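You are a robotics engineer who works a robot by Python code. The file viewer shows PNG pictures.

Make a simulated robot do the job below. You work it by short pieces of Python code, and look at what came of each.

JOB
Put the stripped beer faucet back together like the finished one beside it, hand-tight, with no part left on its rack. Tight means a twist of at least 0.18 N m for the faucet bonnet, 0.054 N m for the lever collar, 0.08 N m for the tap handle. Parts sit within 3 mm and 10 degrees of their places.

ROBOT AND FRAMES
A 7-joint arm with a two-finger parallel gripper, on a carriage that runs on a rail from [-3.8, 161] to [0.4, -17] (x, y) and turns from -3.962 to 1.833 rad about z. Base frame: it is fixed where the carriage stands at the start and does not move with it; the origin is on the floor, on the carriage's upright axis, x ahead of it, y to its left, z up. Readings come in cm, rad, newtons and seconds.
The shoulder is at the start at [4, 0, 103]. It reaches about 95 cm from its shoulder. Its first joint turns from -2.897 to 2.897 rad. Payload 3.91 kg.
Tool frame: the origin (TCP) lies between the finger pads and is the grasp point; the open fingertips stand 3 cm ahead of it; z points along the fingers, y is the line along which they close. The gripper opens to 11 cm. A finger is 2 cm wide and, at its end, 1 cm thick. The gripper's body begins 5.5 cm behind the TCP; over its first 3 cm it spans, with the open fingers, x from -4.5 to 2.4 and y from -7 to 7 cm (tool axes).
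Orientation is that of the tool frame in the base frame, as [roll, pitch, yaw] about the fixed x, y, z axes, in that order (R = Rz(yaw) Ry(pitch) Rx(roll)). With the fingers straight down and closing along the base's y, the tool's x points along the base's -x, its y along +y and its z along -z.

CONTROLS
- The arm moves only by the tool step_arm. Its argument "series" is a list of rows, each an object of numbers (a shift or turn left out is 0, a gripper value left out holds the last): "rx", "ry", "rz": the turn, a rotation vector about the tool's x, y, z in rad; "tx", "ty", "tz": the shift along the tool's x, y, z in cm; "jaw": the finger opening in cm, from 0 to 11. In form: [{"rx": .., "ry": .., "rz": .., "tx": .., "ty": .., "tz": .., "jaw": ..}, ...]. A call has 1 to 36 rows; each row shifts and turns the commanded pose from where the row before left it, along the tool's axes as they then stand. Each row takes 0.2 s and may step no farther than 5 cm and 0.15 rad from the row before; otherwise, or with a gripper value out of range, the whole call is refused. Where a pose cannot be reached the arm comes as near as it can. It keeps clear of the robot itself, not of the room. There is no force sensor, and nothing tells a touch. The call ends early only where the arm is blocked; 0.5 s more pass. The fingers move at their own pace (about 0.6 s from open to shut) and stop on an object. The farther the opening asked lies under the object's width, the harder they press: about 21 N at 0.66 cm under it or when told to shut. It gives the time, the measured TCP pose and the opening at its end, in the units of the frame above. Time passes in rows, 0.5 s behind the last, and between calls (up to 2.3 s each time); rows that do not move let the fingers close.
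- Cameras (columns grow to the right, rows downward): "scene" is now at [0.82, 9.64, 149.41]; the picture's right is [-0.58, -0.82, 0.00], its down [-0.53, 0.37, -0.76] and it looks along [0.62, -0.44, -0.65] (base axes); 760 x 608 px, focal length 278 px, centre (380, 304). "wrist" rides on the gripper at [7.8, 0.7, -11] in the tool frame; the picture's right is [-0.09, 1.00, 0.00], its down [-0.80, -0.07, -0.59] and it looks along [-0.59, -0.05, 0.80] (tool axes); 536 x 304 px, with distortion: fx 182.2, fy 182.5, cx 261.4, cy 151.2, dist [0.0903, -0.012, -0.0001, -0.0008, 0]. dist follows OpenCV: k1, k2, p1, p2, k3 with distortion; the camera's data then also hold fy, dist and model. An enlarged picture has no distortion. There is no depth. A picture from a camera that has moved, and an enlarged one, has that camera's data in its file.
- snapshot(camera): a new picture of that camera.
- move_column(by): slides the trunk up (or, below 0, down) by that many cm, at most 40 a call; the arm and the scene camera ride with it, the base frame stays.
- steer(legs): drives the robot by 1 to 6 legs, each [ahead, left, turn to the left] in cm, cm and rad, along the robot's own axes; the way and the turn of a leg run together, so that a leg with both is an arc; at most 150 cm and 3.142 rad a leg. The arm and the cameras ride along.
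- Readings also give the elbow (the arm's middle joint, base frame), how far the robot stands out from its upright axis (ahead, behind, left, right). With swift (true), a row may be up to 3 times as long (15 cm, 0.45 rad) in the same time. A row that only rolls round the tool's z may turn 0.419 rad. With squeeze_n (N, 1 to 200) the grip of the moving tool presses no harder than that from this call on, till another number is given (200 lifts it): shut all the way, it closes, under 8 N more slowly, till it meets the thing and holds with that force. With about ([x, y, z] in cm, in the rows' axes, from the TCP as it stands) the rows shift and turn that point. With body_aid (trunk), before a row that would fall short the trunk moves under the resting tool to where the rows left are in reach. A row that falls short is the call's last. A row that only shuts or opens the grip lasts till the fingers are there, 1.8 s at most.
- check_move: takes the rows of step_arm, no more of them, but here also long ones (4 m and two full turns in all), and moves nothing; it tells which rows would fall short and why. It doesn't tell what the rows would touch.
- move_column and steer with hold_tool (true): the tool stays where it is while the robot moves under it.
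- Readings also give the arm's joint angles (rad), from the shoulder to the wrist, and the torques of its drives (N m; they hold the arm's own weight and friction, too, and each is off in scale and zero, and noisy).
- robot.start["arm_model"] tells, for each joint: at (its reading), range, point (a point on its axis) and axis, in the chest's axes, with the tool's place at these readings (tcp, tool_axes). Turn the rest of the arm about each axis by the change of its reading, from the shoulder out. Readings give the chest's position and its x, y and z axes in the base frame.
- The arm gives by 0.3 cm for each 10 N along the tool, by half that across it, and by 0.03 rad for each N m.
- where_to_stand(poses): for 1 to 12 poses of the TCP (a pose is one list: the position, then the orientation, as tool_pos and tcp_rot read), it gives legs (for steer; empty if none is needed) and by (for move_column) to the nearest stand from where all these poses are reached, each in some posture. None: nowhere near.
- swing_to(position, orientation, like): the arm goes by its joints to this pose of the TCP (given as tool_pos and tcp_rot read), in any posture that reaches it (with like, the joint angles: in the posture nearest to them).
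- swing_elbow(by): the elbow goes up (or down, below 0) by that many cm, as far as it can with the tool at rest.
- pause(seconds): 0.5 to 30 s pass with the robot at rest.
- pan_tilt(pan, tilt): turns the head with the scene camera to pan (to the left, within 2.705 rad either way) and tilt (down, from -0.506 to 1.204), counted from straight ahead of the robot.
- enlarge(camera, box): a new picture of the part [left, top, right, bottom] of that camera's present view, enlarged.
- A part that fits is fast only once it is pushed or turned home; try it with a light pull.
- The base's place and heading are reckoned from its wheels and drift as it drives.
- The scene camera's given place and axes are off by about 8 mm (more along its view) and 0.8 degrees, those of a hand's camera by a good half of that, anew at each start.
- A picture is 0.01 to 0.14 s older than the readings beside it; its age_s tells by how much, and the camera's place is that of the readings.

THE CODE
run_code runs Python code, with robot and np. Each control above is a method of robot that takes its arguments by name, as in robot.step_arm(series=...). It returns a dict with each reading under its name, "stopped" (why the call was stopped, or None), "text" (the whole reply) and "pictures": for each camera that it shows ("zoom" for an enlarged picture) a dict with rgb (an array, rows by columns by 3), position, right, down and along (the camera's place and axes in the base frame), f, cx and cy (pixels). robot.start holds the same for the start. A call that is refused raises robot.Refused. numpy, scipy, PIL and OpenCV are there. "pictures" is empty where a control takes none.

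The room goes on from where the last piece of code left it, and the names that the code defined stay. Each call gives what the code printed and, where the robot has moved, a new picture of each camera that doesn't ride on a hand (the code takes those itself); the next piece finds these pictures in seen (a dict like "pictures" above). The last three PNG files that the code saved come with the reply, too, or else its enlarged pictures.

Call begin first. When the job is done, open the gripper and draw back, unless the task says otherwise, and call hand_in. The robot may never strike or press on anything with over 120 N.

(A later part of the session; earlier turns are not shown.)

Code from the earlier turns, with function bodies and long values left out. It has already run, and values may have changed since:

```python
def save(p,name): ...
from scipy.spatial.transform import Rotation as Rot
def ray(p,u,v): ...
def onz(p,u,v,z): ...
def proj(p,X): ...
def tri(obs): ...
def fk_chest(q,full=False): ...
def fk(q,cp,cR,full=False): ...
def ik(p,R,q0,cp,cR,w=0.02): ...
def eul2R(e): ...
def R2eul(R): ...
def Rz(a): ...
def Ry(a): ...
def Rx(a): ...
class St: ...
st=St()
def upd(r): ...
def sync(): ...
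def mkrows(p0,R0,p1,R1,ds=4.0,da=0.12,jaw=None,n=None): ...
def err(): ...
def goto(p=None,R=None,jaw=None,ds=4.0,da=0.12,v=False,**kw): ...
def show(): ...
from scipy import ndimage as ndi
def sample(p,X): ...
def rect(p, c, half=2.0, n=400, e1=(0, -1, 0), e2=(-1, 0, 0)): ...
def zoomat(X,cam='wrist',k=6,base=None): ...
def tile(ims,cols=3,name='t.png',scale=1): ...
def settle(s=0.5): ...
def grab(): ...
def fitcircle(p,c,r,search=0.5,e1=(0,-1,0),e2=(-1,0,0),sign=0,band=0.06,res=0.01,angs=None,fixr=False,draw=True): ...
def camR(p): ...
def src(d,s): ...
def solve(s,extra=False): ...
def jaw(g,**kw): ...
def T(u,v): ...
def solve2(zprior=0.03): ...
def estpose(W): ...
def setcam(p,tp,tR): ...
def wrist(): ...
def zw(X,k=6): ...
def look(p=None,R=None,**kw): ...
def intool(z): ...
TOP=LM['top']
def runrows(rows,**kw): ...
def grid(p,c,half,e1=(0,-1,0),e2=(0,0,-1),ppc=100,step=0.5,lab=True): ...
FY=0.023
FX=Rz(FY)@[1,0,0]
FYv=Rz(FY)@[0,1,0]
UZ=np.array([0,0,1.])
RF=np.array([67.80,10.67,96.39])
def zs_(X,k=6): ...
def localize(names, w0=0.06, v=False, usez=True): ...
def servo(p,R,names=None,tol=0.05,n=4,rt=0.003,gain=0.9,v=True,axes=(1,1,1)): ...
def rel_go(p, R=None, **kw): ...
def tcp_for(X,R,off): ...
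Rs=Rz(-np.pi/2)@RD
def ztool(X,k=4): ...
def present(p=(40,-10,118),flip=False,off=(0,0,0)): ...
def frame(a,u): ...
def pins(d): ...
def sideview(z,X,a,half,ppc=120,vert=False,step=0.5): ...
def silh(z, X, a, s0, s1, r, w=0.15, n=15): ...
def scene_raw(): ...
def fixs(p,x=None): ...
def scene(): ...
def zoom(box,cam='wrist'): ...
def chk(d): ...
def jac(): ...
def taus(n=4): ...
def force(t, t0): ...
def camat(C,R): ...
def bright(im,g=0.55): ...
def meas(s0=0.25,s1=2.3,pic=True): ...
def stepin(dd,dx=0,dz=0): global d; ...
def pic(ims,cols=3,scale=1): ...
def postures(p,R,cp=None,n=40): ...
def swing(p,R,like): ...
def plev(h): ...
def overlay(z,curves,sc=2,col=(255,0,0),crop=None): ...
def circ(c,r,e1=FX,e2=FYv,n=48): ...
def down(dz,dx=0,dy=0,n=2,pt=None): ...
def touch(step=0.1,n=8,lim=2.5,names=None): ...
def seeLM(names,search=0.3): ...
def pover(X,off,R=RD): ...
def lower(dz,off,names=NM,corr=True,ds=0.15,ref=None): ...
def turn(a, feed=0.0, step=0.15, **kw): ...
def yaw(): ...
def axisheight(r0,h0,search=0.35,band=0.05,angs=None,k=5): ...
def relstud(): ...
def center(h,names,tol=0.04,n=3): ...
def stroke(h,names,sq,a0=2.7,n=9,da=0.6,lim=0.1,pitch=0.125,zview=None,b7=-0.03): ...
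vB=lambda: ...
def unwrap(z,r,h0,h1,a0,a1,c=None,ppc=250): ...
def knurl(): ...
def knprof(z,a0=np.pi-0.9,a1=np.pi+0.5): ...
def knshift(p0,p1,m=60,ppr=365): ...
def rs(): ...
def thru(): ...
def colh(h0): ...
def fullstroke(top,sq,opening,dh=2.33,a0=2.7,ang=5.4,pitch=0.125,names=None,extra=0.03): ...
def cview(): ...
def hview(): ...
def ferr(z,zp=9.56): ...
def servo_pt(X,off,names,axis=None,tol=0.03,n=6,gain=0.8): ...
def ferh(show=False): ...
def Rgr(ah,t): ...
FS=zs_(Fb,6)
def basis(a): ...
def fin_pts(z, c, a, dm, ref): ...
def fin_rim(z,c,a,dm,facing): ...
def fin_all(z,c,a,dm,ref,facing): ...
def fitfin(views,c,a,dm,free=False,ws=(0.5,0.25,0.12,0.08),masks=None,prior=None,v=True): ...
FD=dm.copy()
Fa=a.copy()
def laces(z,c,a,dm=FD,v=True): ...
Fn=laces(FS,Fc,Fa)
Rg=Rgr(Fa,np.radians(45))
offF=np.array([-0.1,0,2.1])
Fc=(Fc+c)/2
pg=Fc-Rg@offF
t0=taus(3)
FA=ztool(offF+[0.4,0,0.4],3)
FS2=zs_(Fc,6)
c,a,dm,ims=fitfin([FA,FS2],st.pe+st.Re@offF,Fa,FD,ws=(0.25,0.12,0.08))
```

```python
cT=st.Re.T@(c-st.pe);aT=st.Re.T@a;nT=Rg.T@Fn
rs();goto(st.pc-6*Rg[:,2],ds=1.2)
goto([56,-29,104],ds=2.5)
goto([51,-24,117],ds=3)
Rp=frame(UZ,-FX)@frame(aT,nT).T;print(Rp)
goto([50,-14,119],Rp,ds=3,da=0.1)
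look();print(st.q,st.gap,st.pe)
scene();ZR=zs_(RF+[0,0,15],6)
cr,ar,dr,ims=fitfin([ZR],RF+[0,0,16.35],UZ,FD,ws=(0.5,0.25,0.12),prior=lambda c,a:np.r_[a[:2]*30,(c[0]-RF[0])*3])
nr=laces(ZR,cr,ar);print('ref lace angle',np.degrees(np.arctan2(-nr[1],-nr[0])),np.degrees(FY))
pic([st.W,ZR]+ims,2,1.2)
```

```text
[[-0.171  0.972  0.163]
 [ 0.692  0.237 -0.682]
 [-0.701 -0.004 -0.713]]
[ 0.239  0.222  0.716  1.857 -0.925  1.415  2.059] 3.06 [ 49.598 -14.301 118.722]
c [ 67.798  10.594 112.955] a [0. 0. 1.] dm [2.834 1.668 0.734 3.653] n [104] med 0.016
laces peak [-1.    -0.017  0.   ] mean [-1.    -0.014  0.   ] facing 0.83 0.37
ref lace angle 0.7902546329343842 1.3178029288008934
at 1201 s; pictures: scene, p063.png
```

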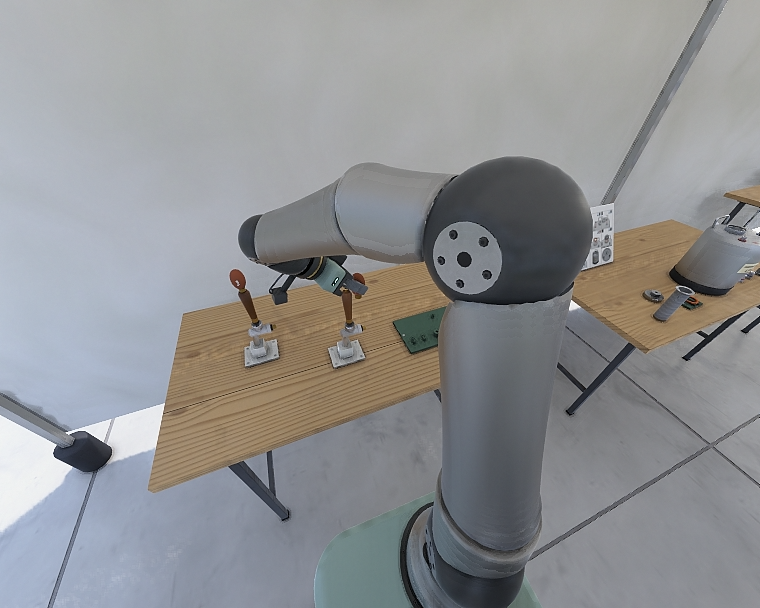

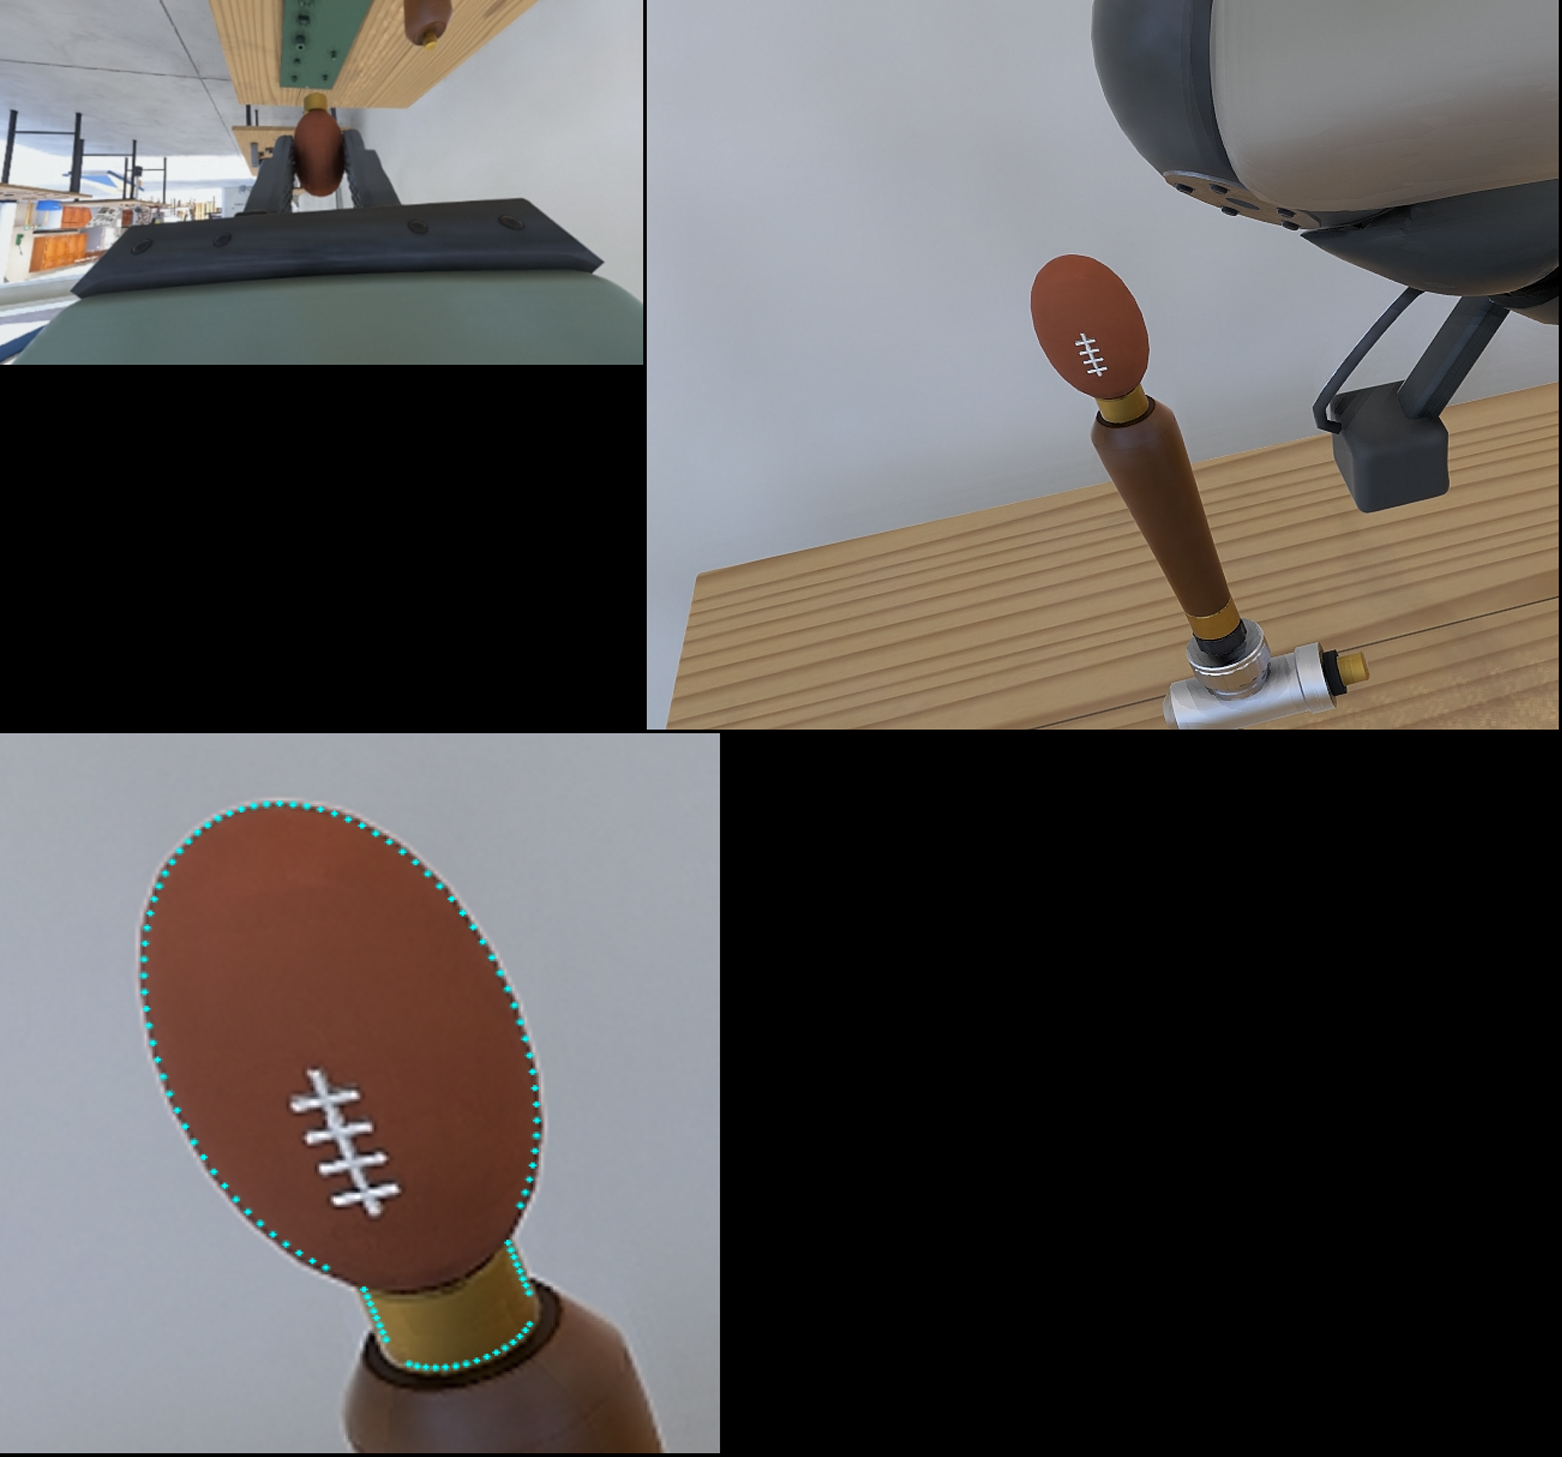

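```python
eT=cT-FD[3]*aT
ST=TOP+[0,0,13.6]
rs();rel_go(tcp_for(ST+[0,0,3.2],Rp,eT),Rp,ds=2.5)
servo(tcp_for(ST+[0,0,1.5],Rp,eT),Rp,None,tol=0.08,n=2,rt=0.006)
print(st.q,st.gap)
A=zw(ST+[0,0,0.7],3);scene();B=zs_(ST+[0,0,1],6)
pic([st.W,A,B],2,1.4)
```

```text
servo 2 at [ 58.171 -13.218 116.652] err [ 0.175 -0.083  0.022] [ 1.379  2.843 -1.766]
[ 0.141  0.494  0.672  1.566 -1.038  1.534  2.072] 3.06
at 1205 s; pictures: scene, p064.png
```

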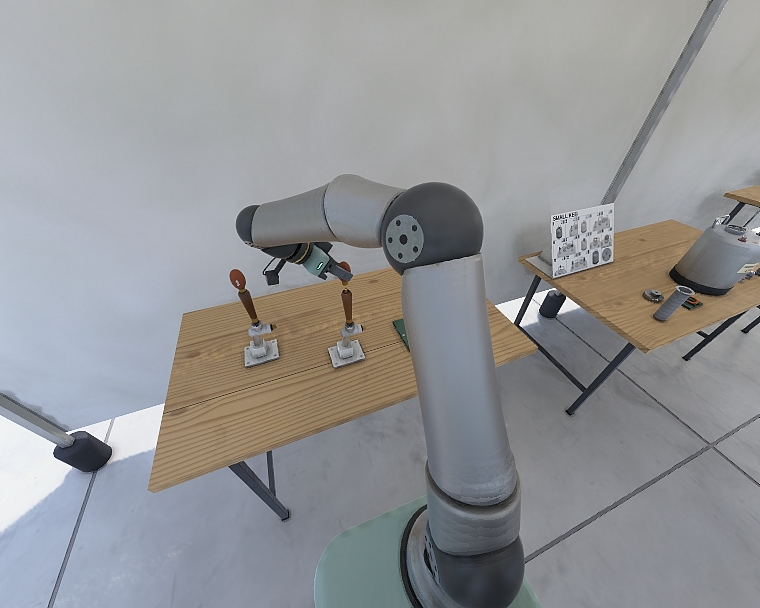

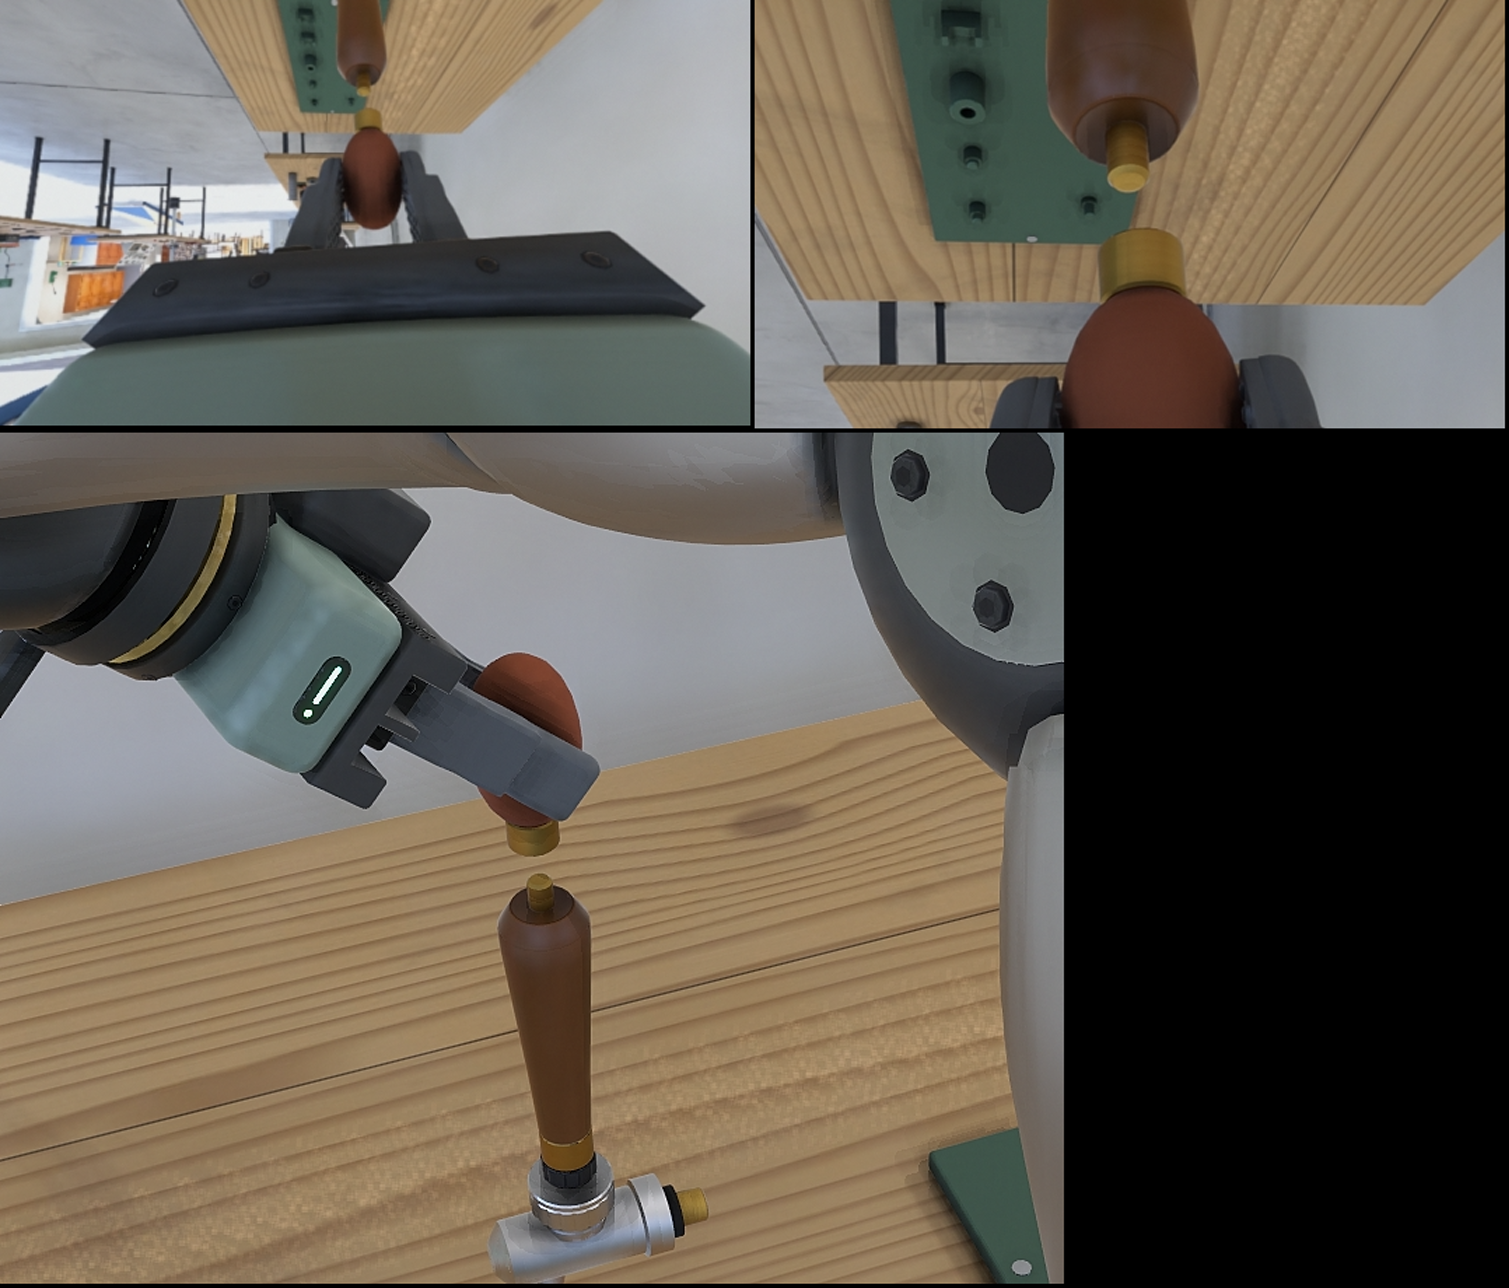

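```python
def meas(show=True,hb=None):
    wrist();E=st.pe+st.Re@eT
    A=zw((ST+E)/2+[0,0,0.1],5);scene();B=zs_(ST+[0,0,1],6);M=[];r=[];ims=[]
    for z in (A,B):
        hE=E[2]-ST[2]
        o1,r1,b=silh(z,ST,UZ,-0.75,-0.15,0.40,w=0.22)
        o3,r3,b=silh(z,ST,UZ,-2.6,-1.9,1.40,w=0.25)
        o2,r2,b=silh(z,ST,UZ,hE+0.1,hE+0.7,0.76,w=0.35)
        print('stud',o1,r1,'wood',o3,r3,'ferrule',o2,r2,b);M.append(b[:2]);r.append(o2-o1)
        ims.append(sideview(z,ST+[0,0,0.5],UZ,(2,3),130,True))
    d=np.linalg.solve(np.array(M),r);print('ferrule-stud',d,'est',E-ST)
    if show:pic(ims,2,1)
    return d,A,B
d,A,B=meas()
A3=ztool(offF+[0.4,0,0.4],3)
c,a,dm,ims=fitfin([A3,B],st.pe+st.Re@cT,UZ,FD,ws=(0.25,0.12,0.08))
print('in tool',st.Re.T@(c-st.pe),st.Re.T@a,cT,aT);pic(ims,2,1)
```

```text
stud -0.026 0.394 wood -0.25 1.4 ferrule -0.146 0.784 [-0.98  -0.198  0.   ]
stud 0.088 0.408 wood 0.084 1.43 ferrule 0.06 0.79 [-0.184 -0.983  0.   ]
ferrule-stud [0.121 0.006] est [ 0.158 -0.077  1.519]
c [ 58.53  -14.755 115.156] a [ 0.01  -0.025  1.   ] dm [2.834 1.668 0.734 3.653] n [104, 76] med 0.016
in tool [-0.081 -0.003  2.173] [-0.718 -0.002 -0.696] [-0.047 -0.006  2.128] [-0.701 -0.004 -0.713]
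at 1205 s; pictures: p065.png, p066.png
```

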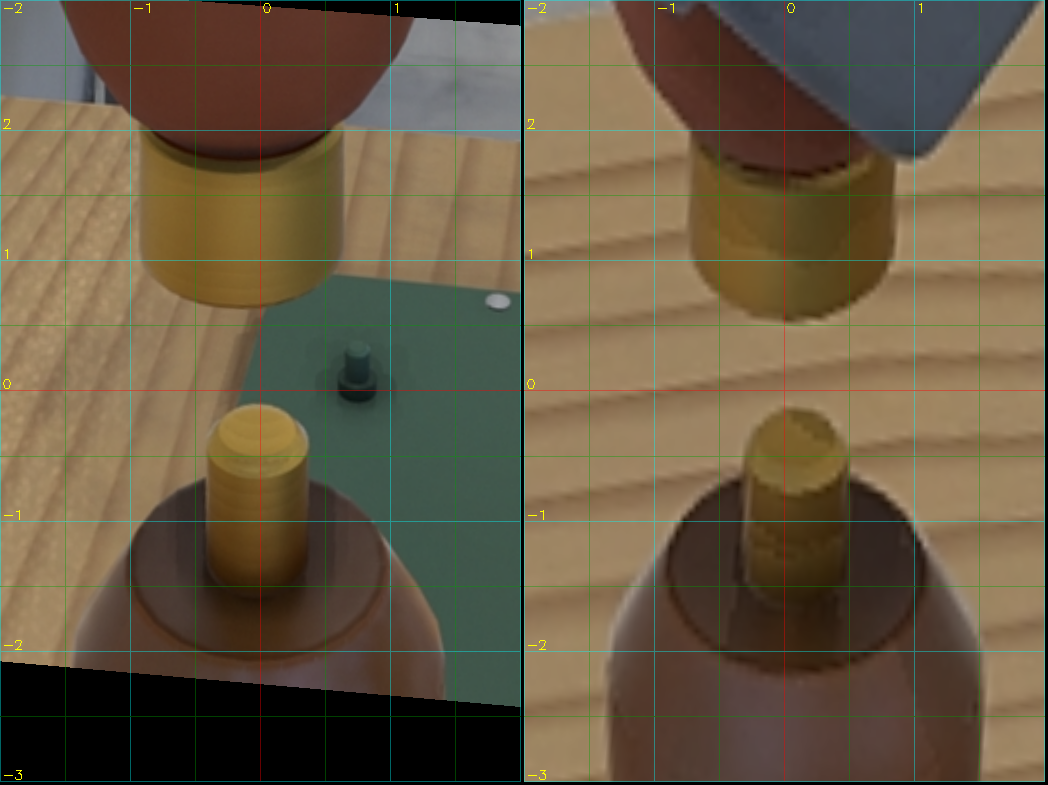

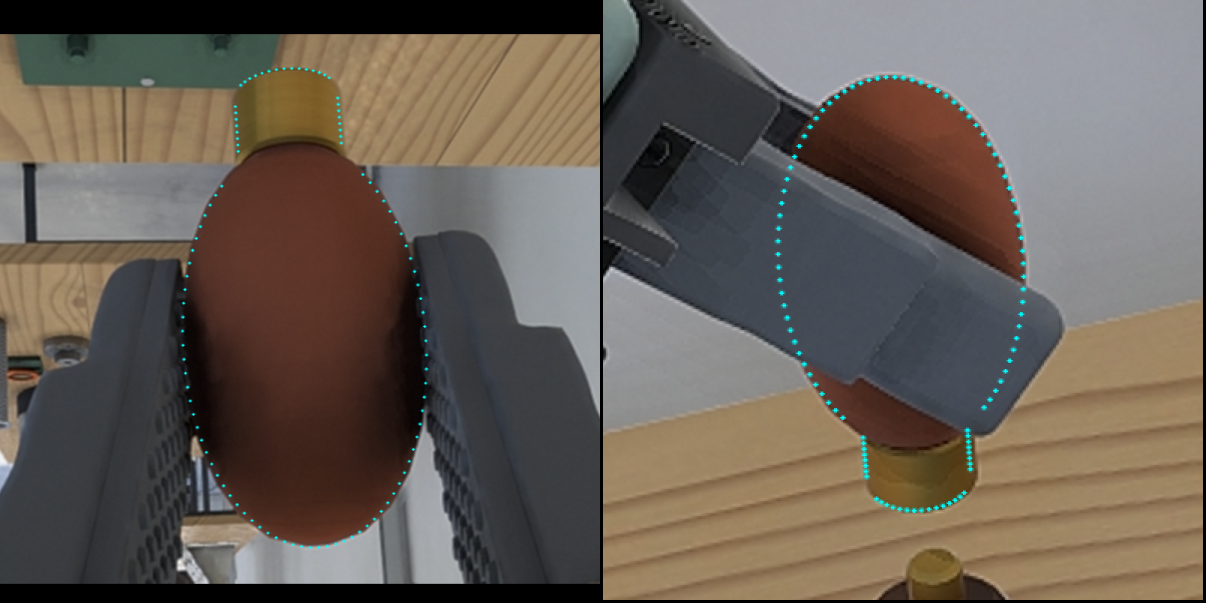

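```python
cT=st.Re.T@(c-st.pe);aT=st.Re.T@a;eT=cT-FD[3]*aT
ST=TOP+[0,0,13.7]
dR=Rot.from_rotvec(np.cross(a,UZ)).as_matrix()
goto(st.pc-(dR@st.Re@eT-st.Re@eT)+np.r_[-0.8*d,-0.7],dR@st.Rc,ds=0.3)
for i in range(4):
    settle();d,A,B=meas(False)
    if np.abs(d).max()<0.035:break
    goto(st.pc+np.r_[-0.7*d,-0.05])
print(st.Re@aT)
d,A,B=meas()
```

```text
stud 0.016 0.396 wood 0.018 1.424 ferrule -0.108 0.778 [-0.979 -0.204  0.   ]
stud 0.068 0.392 wood 0.08 1.434 ferrule 0.13 0.788 [-0.184 -0.983  0.   ]
ferrule-stud [ 0.145 -0.09 ] est [ 0.133 -0.126  0.712]
stud 0.062 0.382 wood 0.046 1.436 ferrule 0.004 0.782 [-0.978 -0.209  0.   ]
stud 0.064 0.392 wood 0.076 1.434 ferrule 0.112 0.79 [-0.184 -0.983  0.   ]
ferrule-stud [ 0.073 -0.062] est [ 0.008 -0.084  0.575]
stud 0.044 0.396 wood 0.016 1.45 ferrule -0.054 0.788 [-0.978 -0.206  0.   ]
stud 0.064 0.396 wood 0.078 1.432 ferrule 0.01 0.792 [-0.184 -0.983  0.   ]
ferrule-stud [0.092 0.038] est [ 0.051 -0.005  0.611]
stud -0.018 0.394 wood -0.12 1.518 ferrule 0.022 0.784 [-0.977 -0.212  0.   ]
stud 0.09 0.414 wood 0.08 1.434 ferrule 0.096 0.794 [-0.184 -0.983  0.   ]
ferrule-stud [-0.041  0.002] est [-0.012 -0.075  0.626]
[0.002 0.001 1.   ]
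stud -0.016 0.392 wood -0.026 1.424 ferrule 0.022 0.784 [-0.977 -0.212  0.   ]
stud 0.054 0.378 wood 0.08 1.434 ferrule 0.092 0.794 [-0.184 -0.983  0.   ]
ferrule-stud [-0.032 -0.033] est [-0.014 -0.069  0.624]
at 1210 s; pictures: scene, p067.png
```

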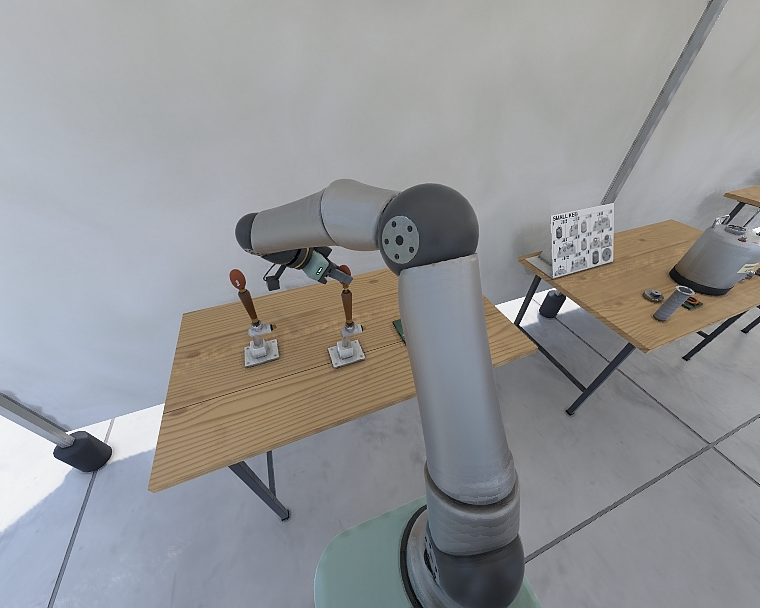

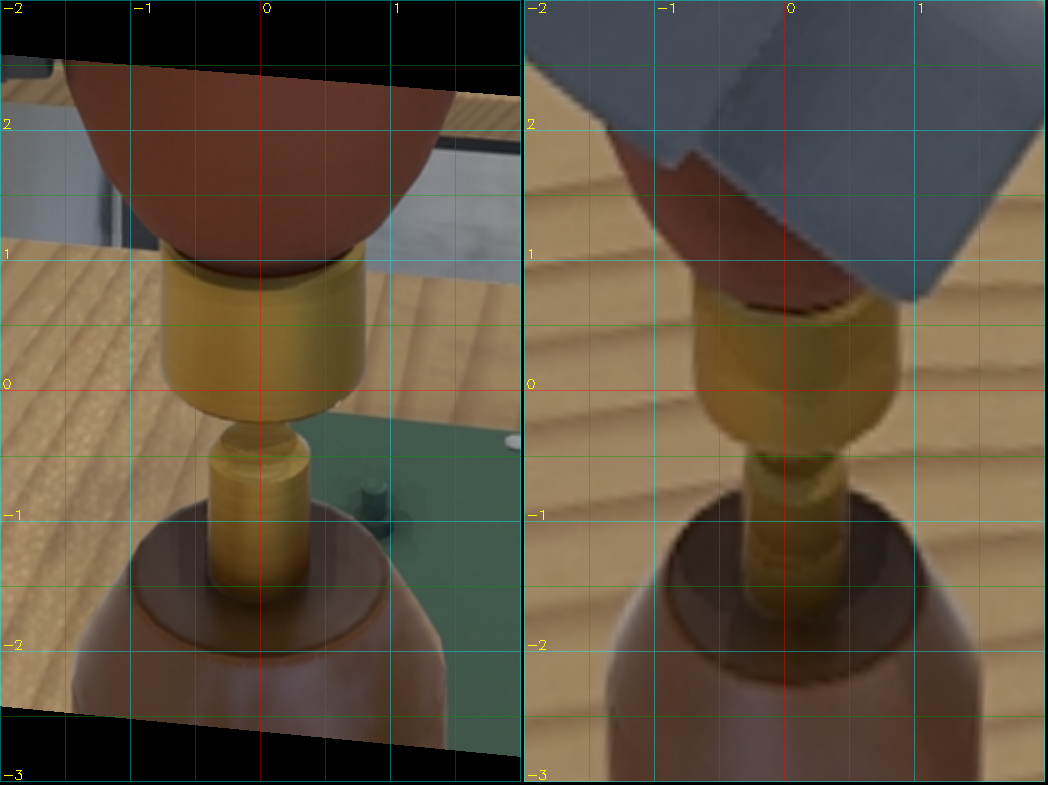

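```python
def meas2(show=False):
    wrist();E=st.pe+st.Re@eT
    A=zw(ST+[0,0,-0.1],4);scene();B=zs_(ST+[0,0,1],6);M=[];r=[];ims=[];oo=[]
    for z in (A,B):
        hE=E[2]-ST[2]
        o3,r3,b=silh(z,ST,UZ,-2.3,-1.9,1.43,w=0.14)
        o2,r2,b=silh(z,ST,UZ,hE+0.15,hE+0.7,0.785,w=0.15)
        M.append(b[:2]);r.append(o2-o3);oo+=[o3,r3,o2,r2]
        ims.append(sideview(z,ST,UZ,(2,2.5),130,True))
    d=np.linalg.solve(np.array(M),r)
    if show:pic(ims,2,1)
    return d,E-ST,np.array(oo)
goto(st.pc+[0.01,0.02,-0.15]);t0=taus(4)
for i in range(7):
    goto(st.pc+[0,0,-0.15],ds=0.15);f=force(taus(2),t0);d,e,oo=meas2();print(e,'d',d,'f',f,oo)
    if f[2]<-3:break
meas2(True)
```

```text
[-0.029 -0.002  0.292] d [-0.041 -0.009] f [ 0.046  0.103 -0.029] [-0.016  1.434  0.026  0.789  0.078  1.436  0.094  0.789]
[-0.029 -0.076  0.138] d [-0.042 -0.006] f [-0.113  0.043 -0.106] [0.    1.426 0.042 0.785 0.078 1.436 0.092 0.791]
[-0.003 -0.029 -0.051] d [-0.039 -0.001] f [ 0.055 -0.117 -0.228] [-0.034  1.428  0.004  0.787  0.078  1.436  0.086  0.793]
[ 0.014  0.059 -0.137] d [-0.005  0.07 ] f [-0.132  0.325 -0.953] [-0.018  1.432 -0.028  0.791  0.066  1.436 -0.002  0.793]
[ 0.01  -0.003 -0.364] d [0.004 0.04 ] f [-0.195  0.687  0.016] [-0.002  1.428 -0.014  0.789  0.066  1.436  0.026  0.793]
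[-0.005  0.026 -0.425] d [0.006 0.04 ] f [-0.038  0.378 -0.031] [ 0.008  1.43  -0.006  0.789  0.066  1.436  0.026  0.793]
[ 0.016  0.026 -0.619] d [0.004 0.028] f [-0.118 -0.075 -0.225] [-0.016  1.43  -0.026  0.789  0.07   1.436  0.042  0.789]
at 1224 s; pictures: scene, p068.png
```

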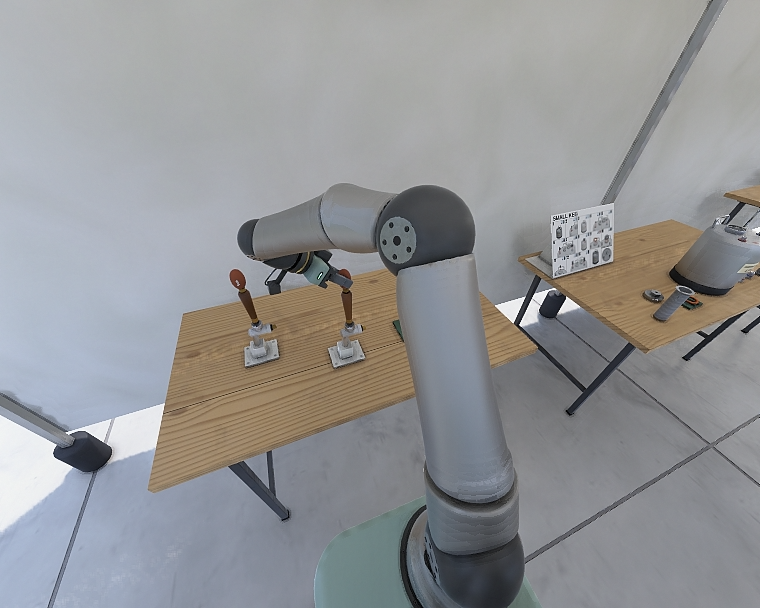

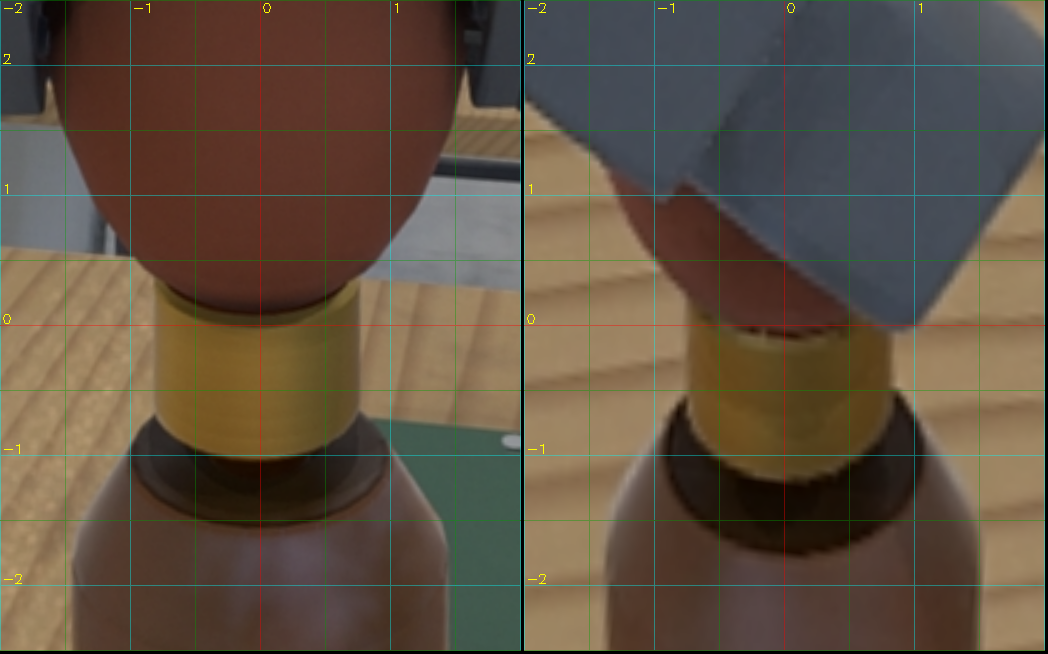

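```python
for i in range(8):
    goto(st.pc+[0,0,-0.1],ds=0.1);f=force(taus(2),t0);d,e,oo=meas2();print(e,'d',d,'f',f,oo,st.gap)
    if f[2]<-6:break
meas2(True)
```

```text
[-0.007 -0.015 -0.74 ] d [0.003 0.042] f [-0.16   0.368  0.234] [0.018 1.428 0.006 0.785 0.072 1.438 0.03  0.793] 3.06
[ 0.023 -0.038 -0.815] d [0.003 0.054] f [-0.103  0.069 -0.118] [-0.006  1.424 -0.02   0.787  0.072  1.438  0.018  0.793] 3.06
[ 0.009 -0.018 -0.903] d [-0.003  0.035] f [-0.314  0.193  0.006] [ 0.     1.426 -0.004  0.779  0.072  1.438  0.038  0.873] 3.06
[-0.025 -0.093 -0.975] d [-0.052  0.126] f [-0.674 -0.56  -2.966] [ 0.022  1.428  0.046  0.777  0.076  1.438 -0.038  0.845] 3.06
[ 0.012 -0.095 -0.95 ] d [-0.045  0.104] f [ 0.591  0.081 -5.475] [-0.01   1.428  0.012  0.779  0.058  1.432 -0.036  0.843] 3.06
[ 0.052 -0.085 -0.992] d [-0.043  0.095] f [-0.396  0.728 -8.189] [-0.05   1.432 -0.028  0.779  0.06   1.434 -0.026  0.845] 3.06
at 1233 s; pictures: scene, p069.png
```

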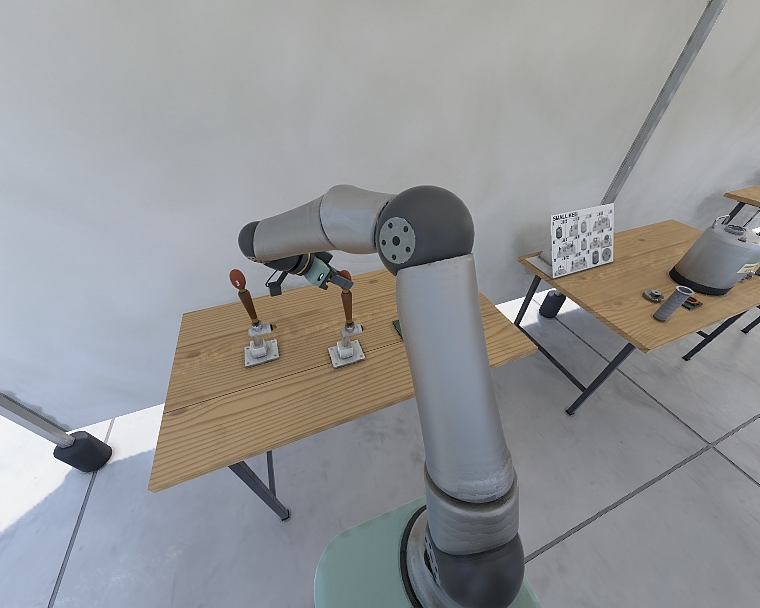

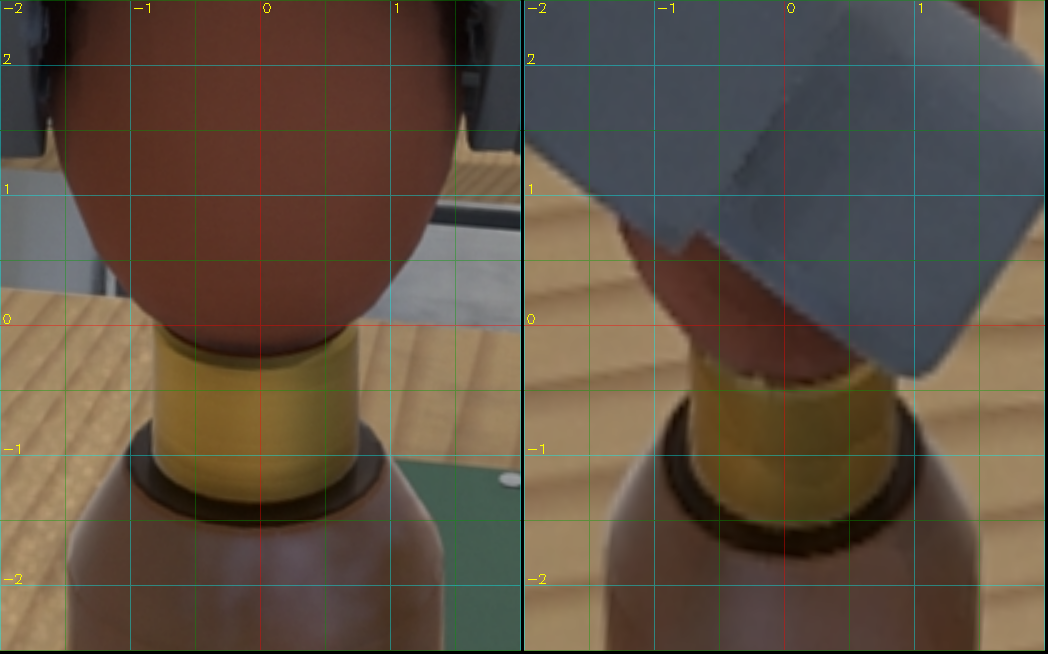

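```python
pseat=st.pc.copy()
for i in range(6):
    goto(st.pc+[0,0,0.1],ds=0.1);f=force(taus(2),t0);d,e,oo=meas2();print(e,'d',d,'f',f,st.gap)
    if f[2]>2.5:break
meas2(True)
```

```text
[ 0.027 -0.087 -0.981] d [-0.046  0.108] f [-1.027  0.682 -5.611] 3.06
[ 0.071 -0.153 -0.925] d [-0.04   0.103] f [ 0.582 -0.175 -3.309] 3.06
[ 0.046 -0.12  -0.935] d [-0.022  0.029] f [ 0.91   1.758 -0.226] 3.06
[ 0.055 -0.12  -0.94 ] d [-0.035  0.1  ] f [0.739 0.579 3.755] 3.06
at 1240 s; pictures: scene, p070.png
```

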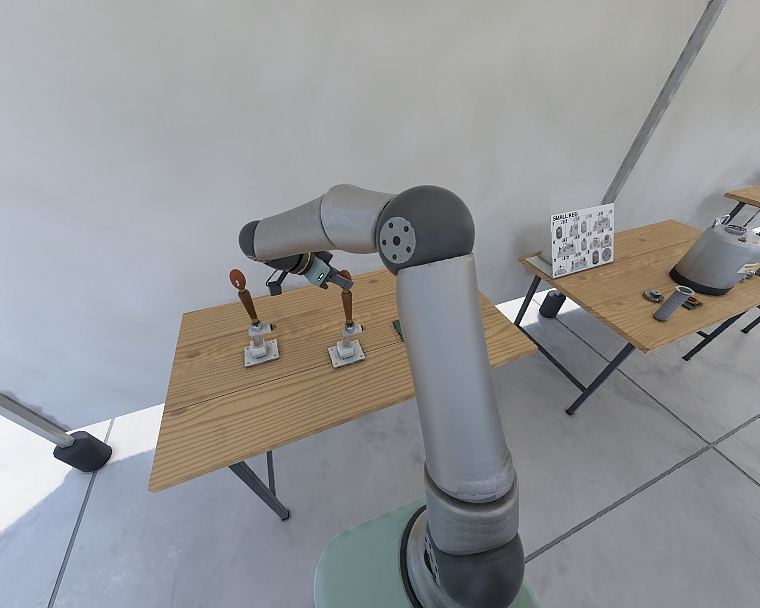

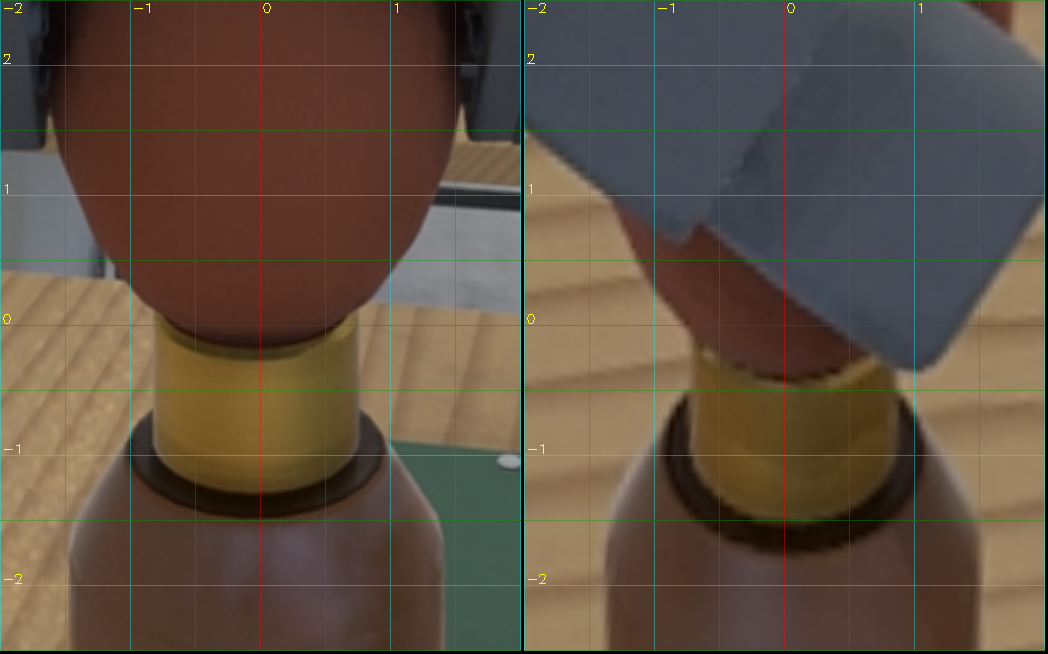

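```python
for i in range(4):
    goto(st.pc+[0,0,-0.1],ds=0.1);f=force(taus(2),t0);print(f)
    if f[2]<-0.5:break
print(jaw(3.6,squeeze_n=8),jaw(6.0))
goto(st.pc-7*st.Rc[:,2],ds=1.2)
look();print(st.pe,st.q)
A=zw(TOP+[0,0,15],3);scene();B=zs_(TOP+[0,0,9],6);ZR=zs_(RF+[0,0,9],6)
c,a,dm,ims=fitfin([A,B],TOP+[0,0,16.4],UZ,FD,ws=(0.4,0.25,0.12,0.08));print(c-TOP)
n=laces(B,c,a);print('lace angle',np.degrees(np.arctan2(-n[1],-n[0])))
pic([ZR,B]+ims,2,1.2)
```

```text
[0.467 0.016 0.246]
[ 0.759  1.565 -2.865]
3.76 5.93
[ 56.873  -8.041 119.059] [ 0.019  0.494  0.661  1.499 -1.019  1.646  2.098]
c [ 58.402 -14.72  112.832] a [ 0.002 -0.004  1.   ] dm [2.834 1.668 0.734 3.653] n [104, 104] med 0.016
[ 0.057 -0.101 16.44 ]
laces peak [-1.     0.017  0.002] mean [-1.     0.013  0.002] facing 0.8 0.36
lace angle -0.7476313045024767
at 1246 s; pictures: scene, p071.png
```

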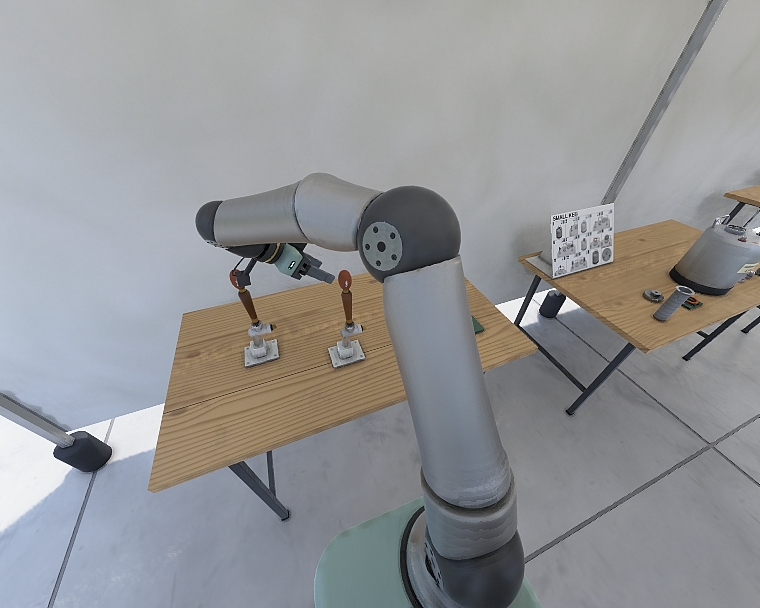

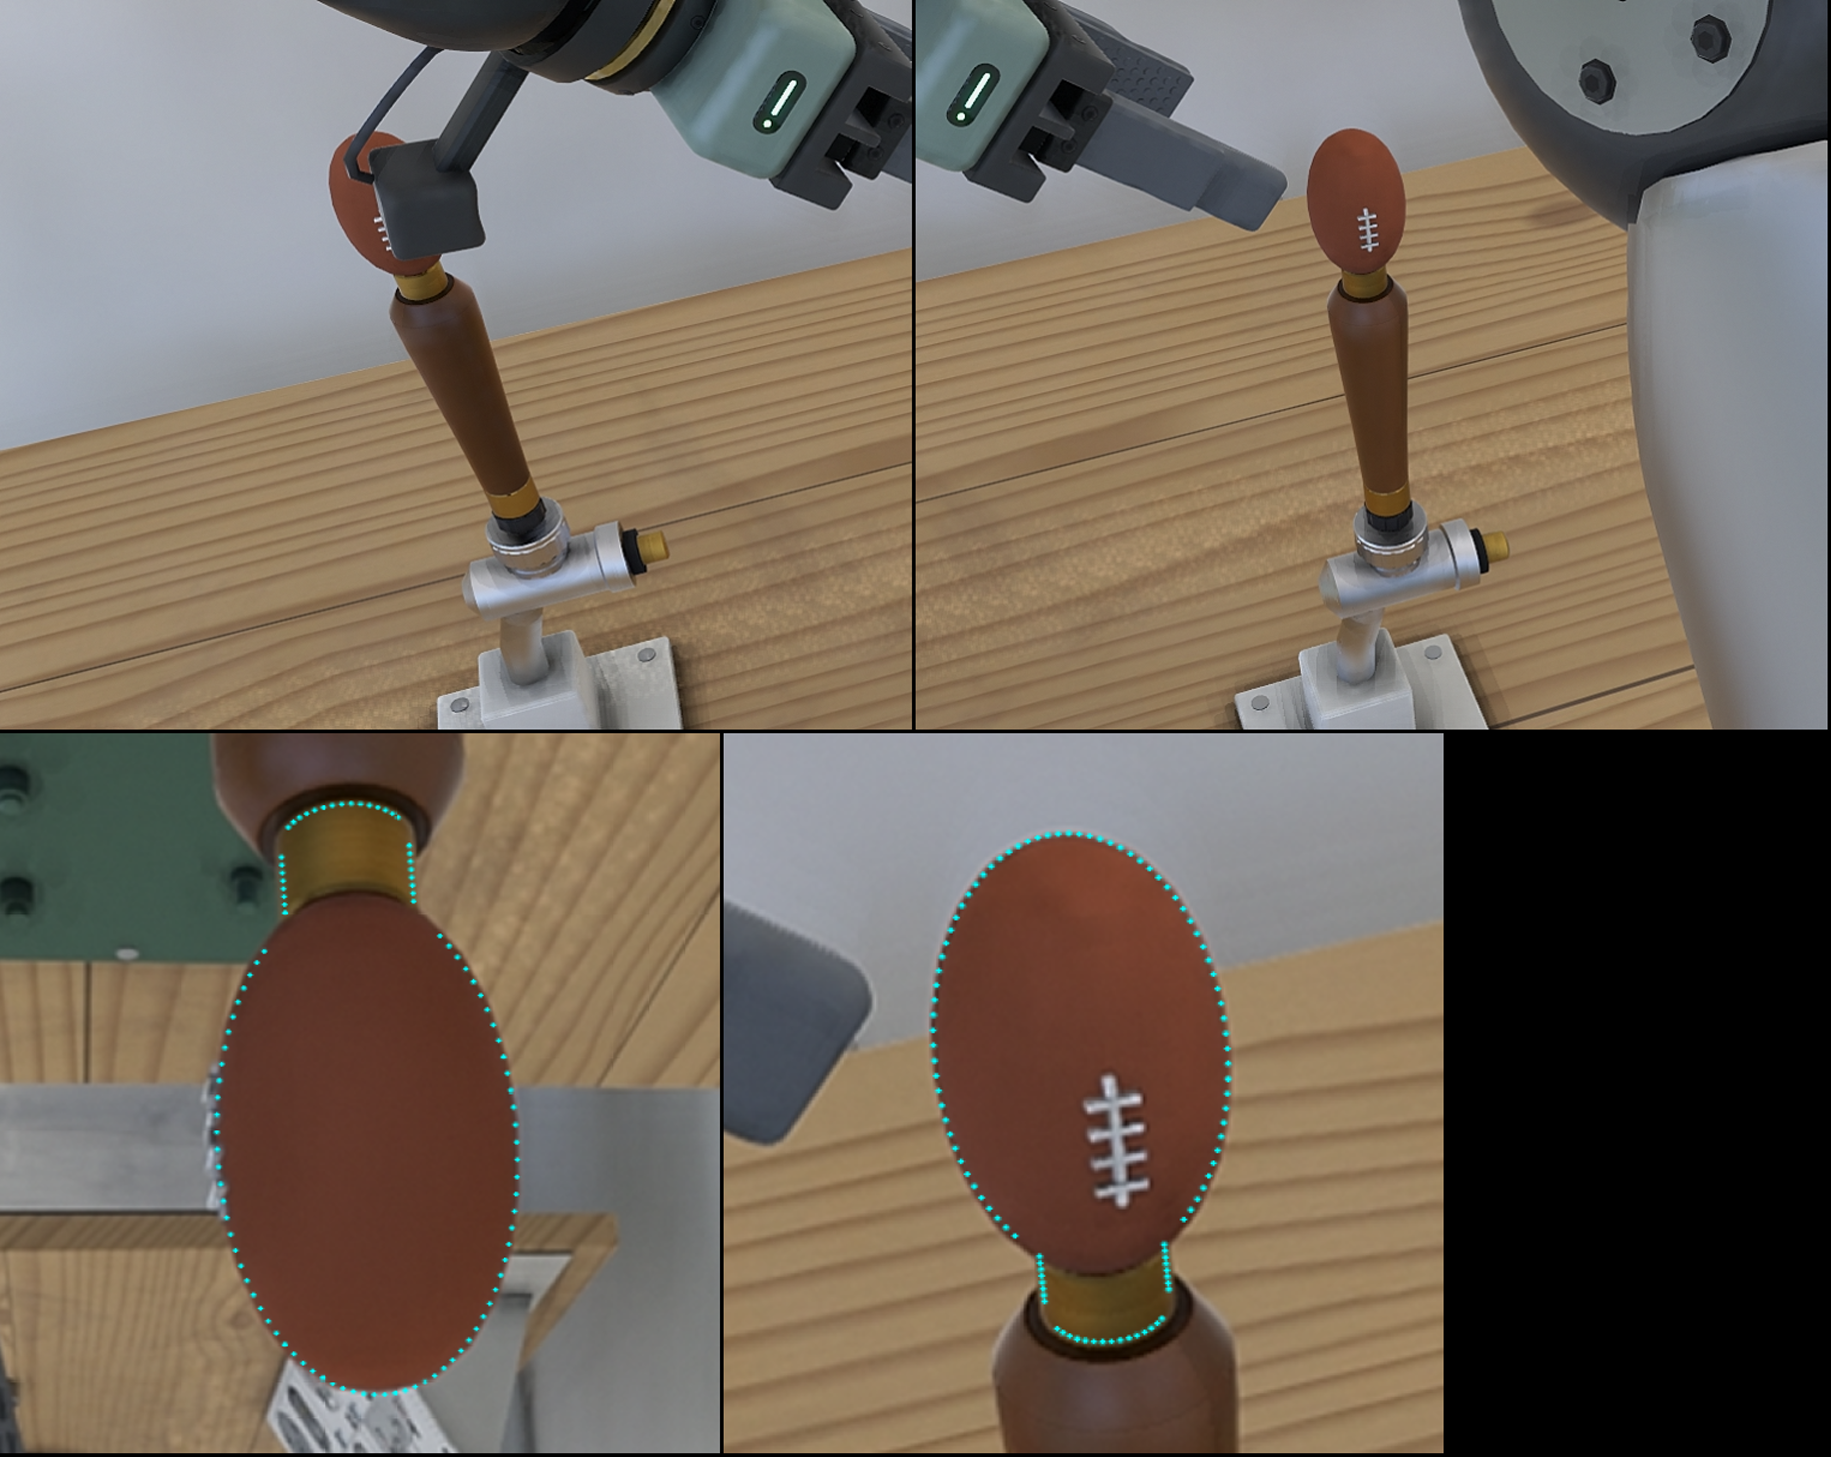

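```python
rs();goto([50,-10,124],ds=3)
goto([44,-28,120],Rs,ds=3,da=0.1)
settle();print(st.q,st.p)
scene();ims=[]
for O in (RF,TOP):
    B=zs_(O+[0,0,8],6)
    ims.append(grid(B,O+[0,0,7.5],(6,13),-FYv,-UZ,55,1.0))
    ims.append(rect(B,O+[0,0,7.5],(6,13),661,-FYv,-UZ))
pic([ims[0],ims[2]],2,1)
ims=[]
for O in (RF,TOP):
    B=zs_(O+[0,0,0],6);ims.append(grid(B,O+[0,-1,0],(5,5),-FYv,-UZ,90,1.0))
pic(ims,2,1)
```

```text
[ 0.674  0.073  0.408  1.777 -0.028  1.286  1.265] [ 44.85 -28.83 120.09]
at 1250 s; pictures: scene, p072.png, p073.png
```

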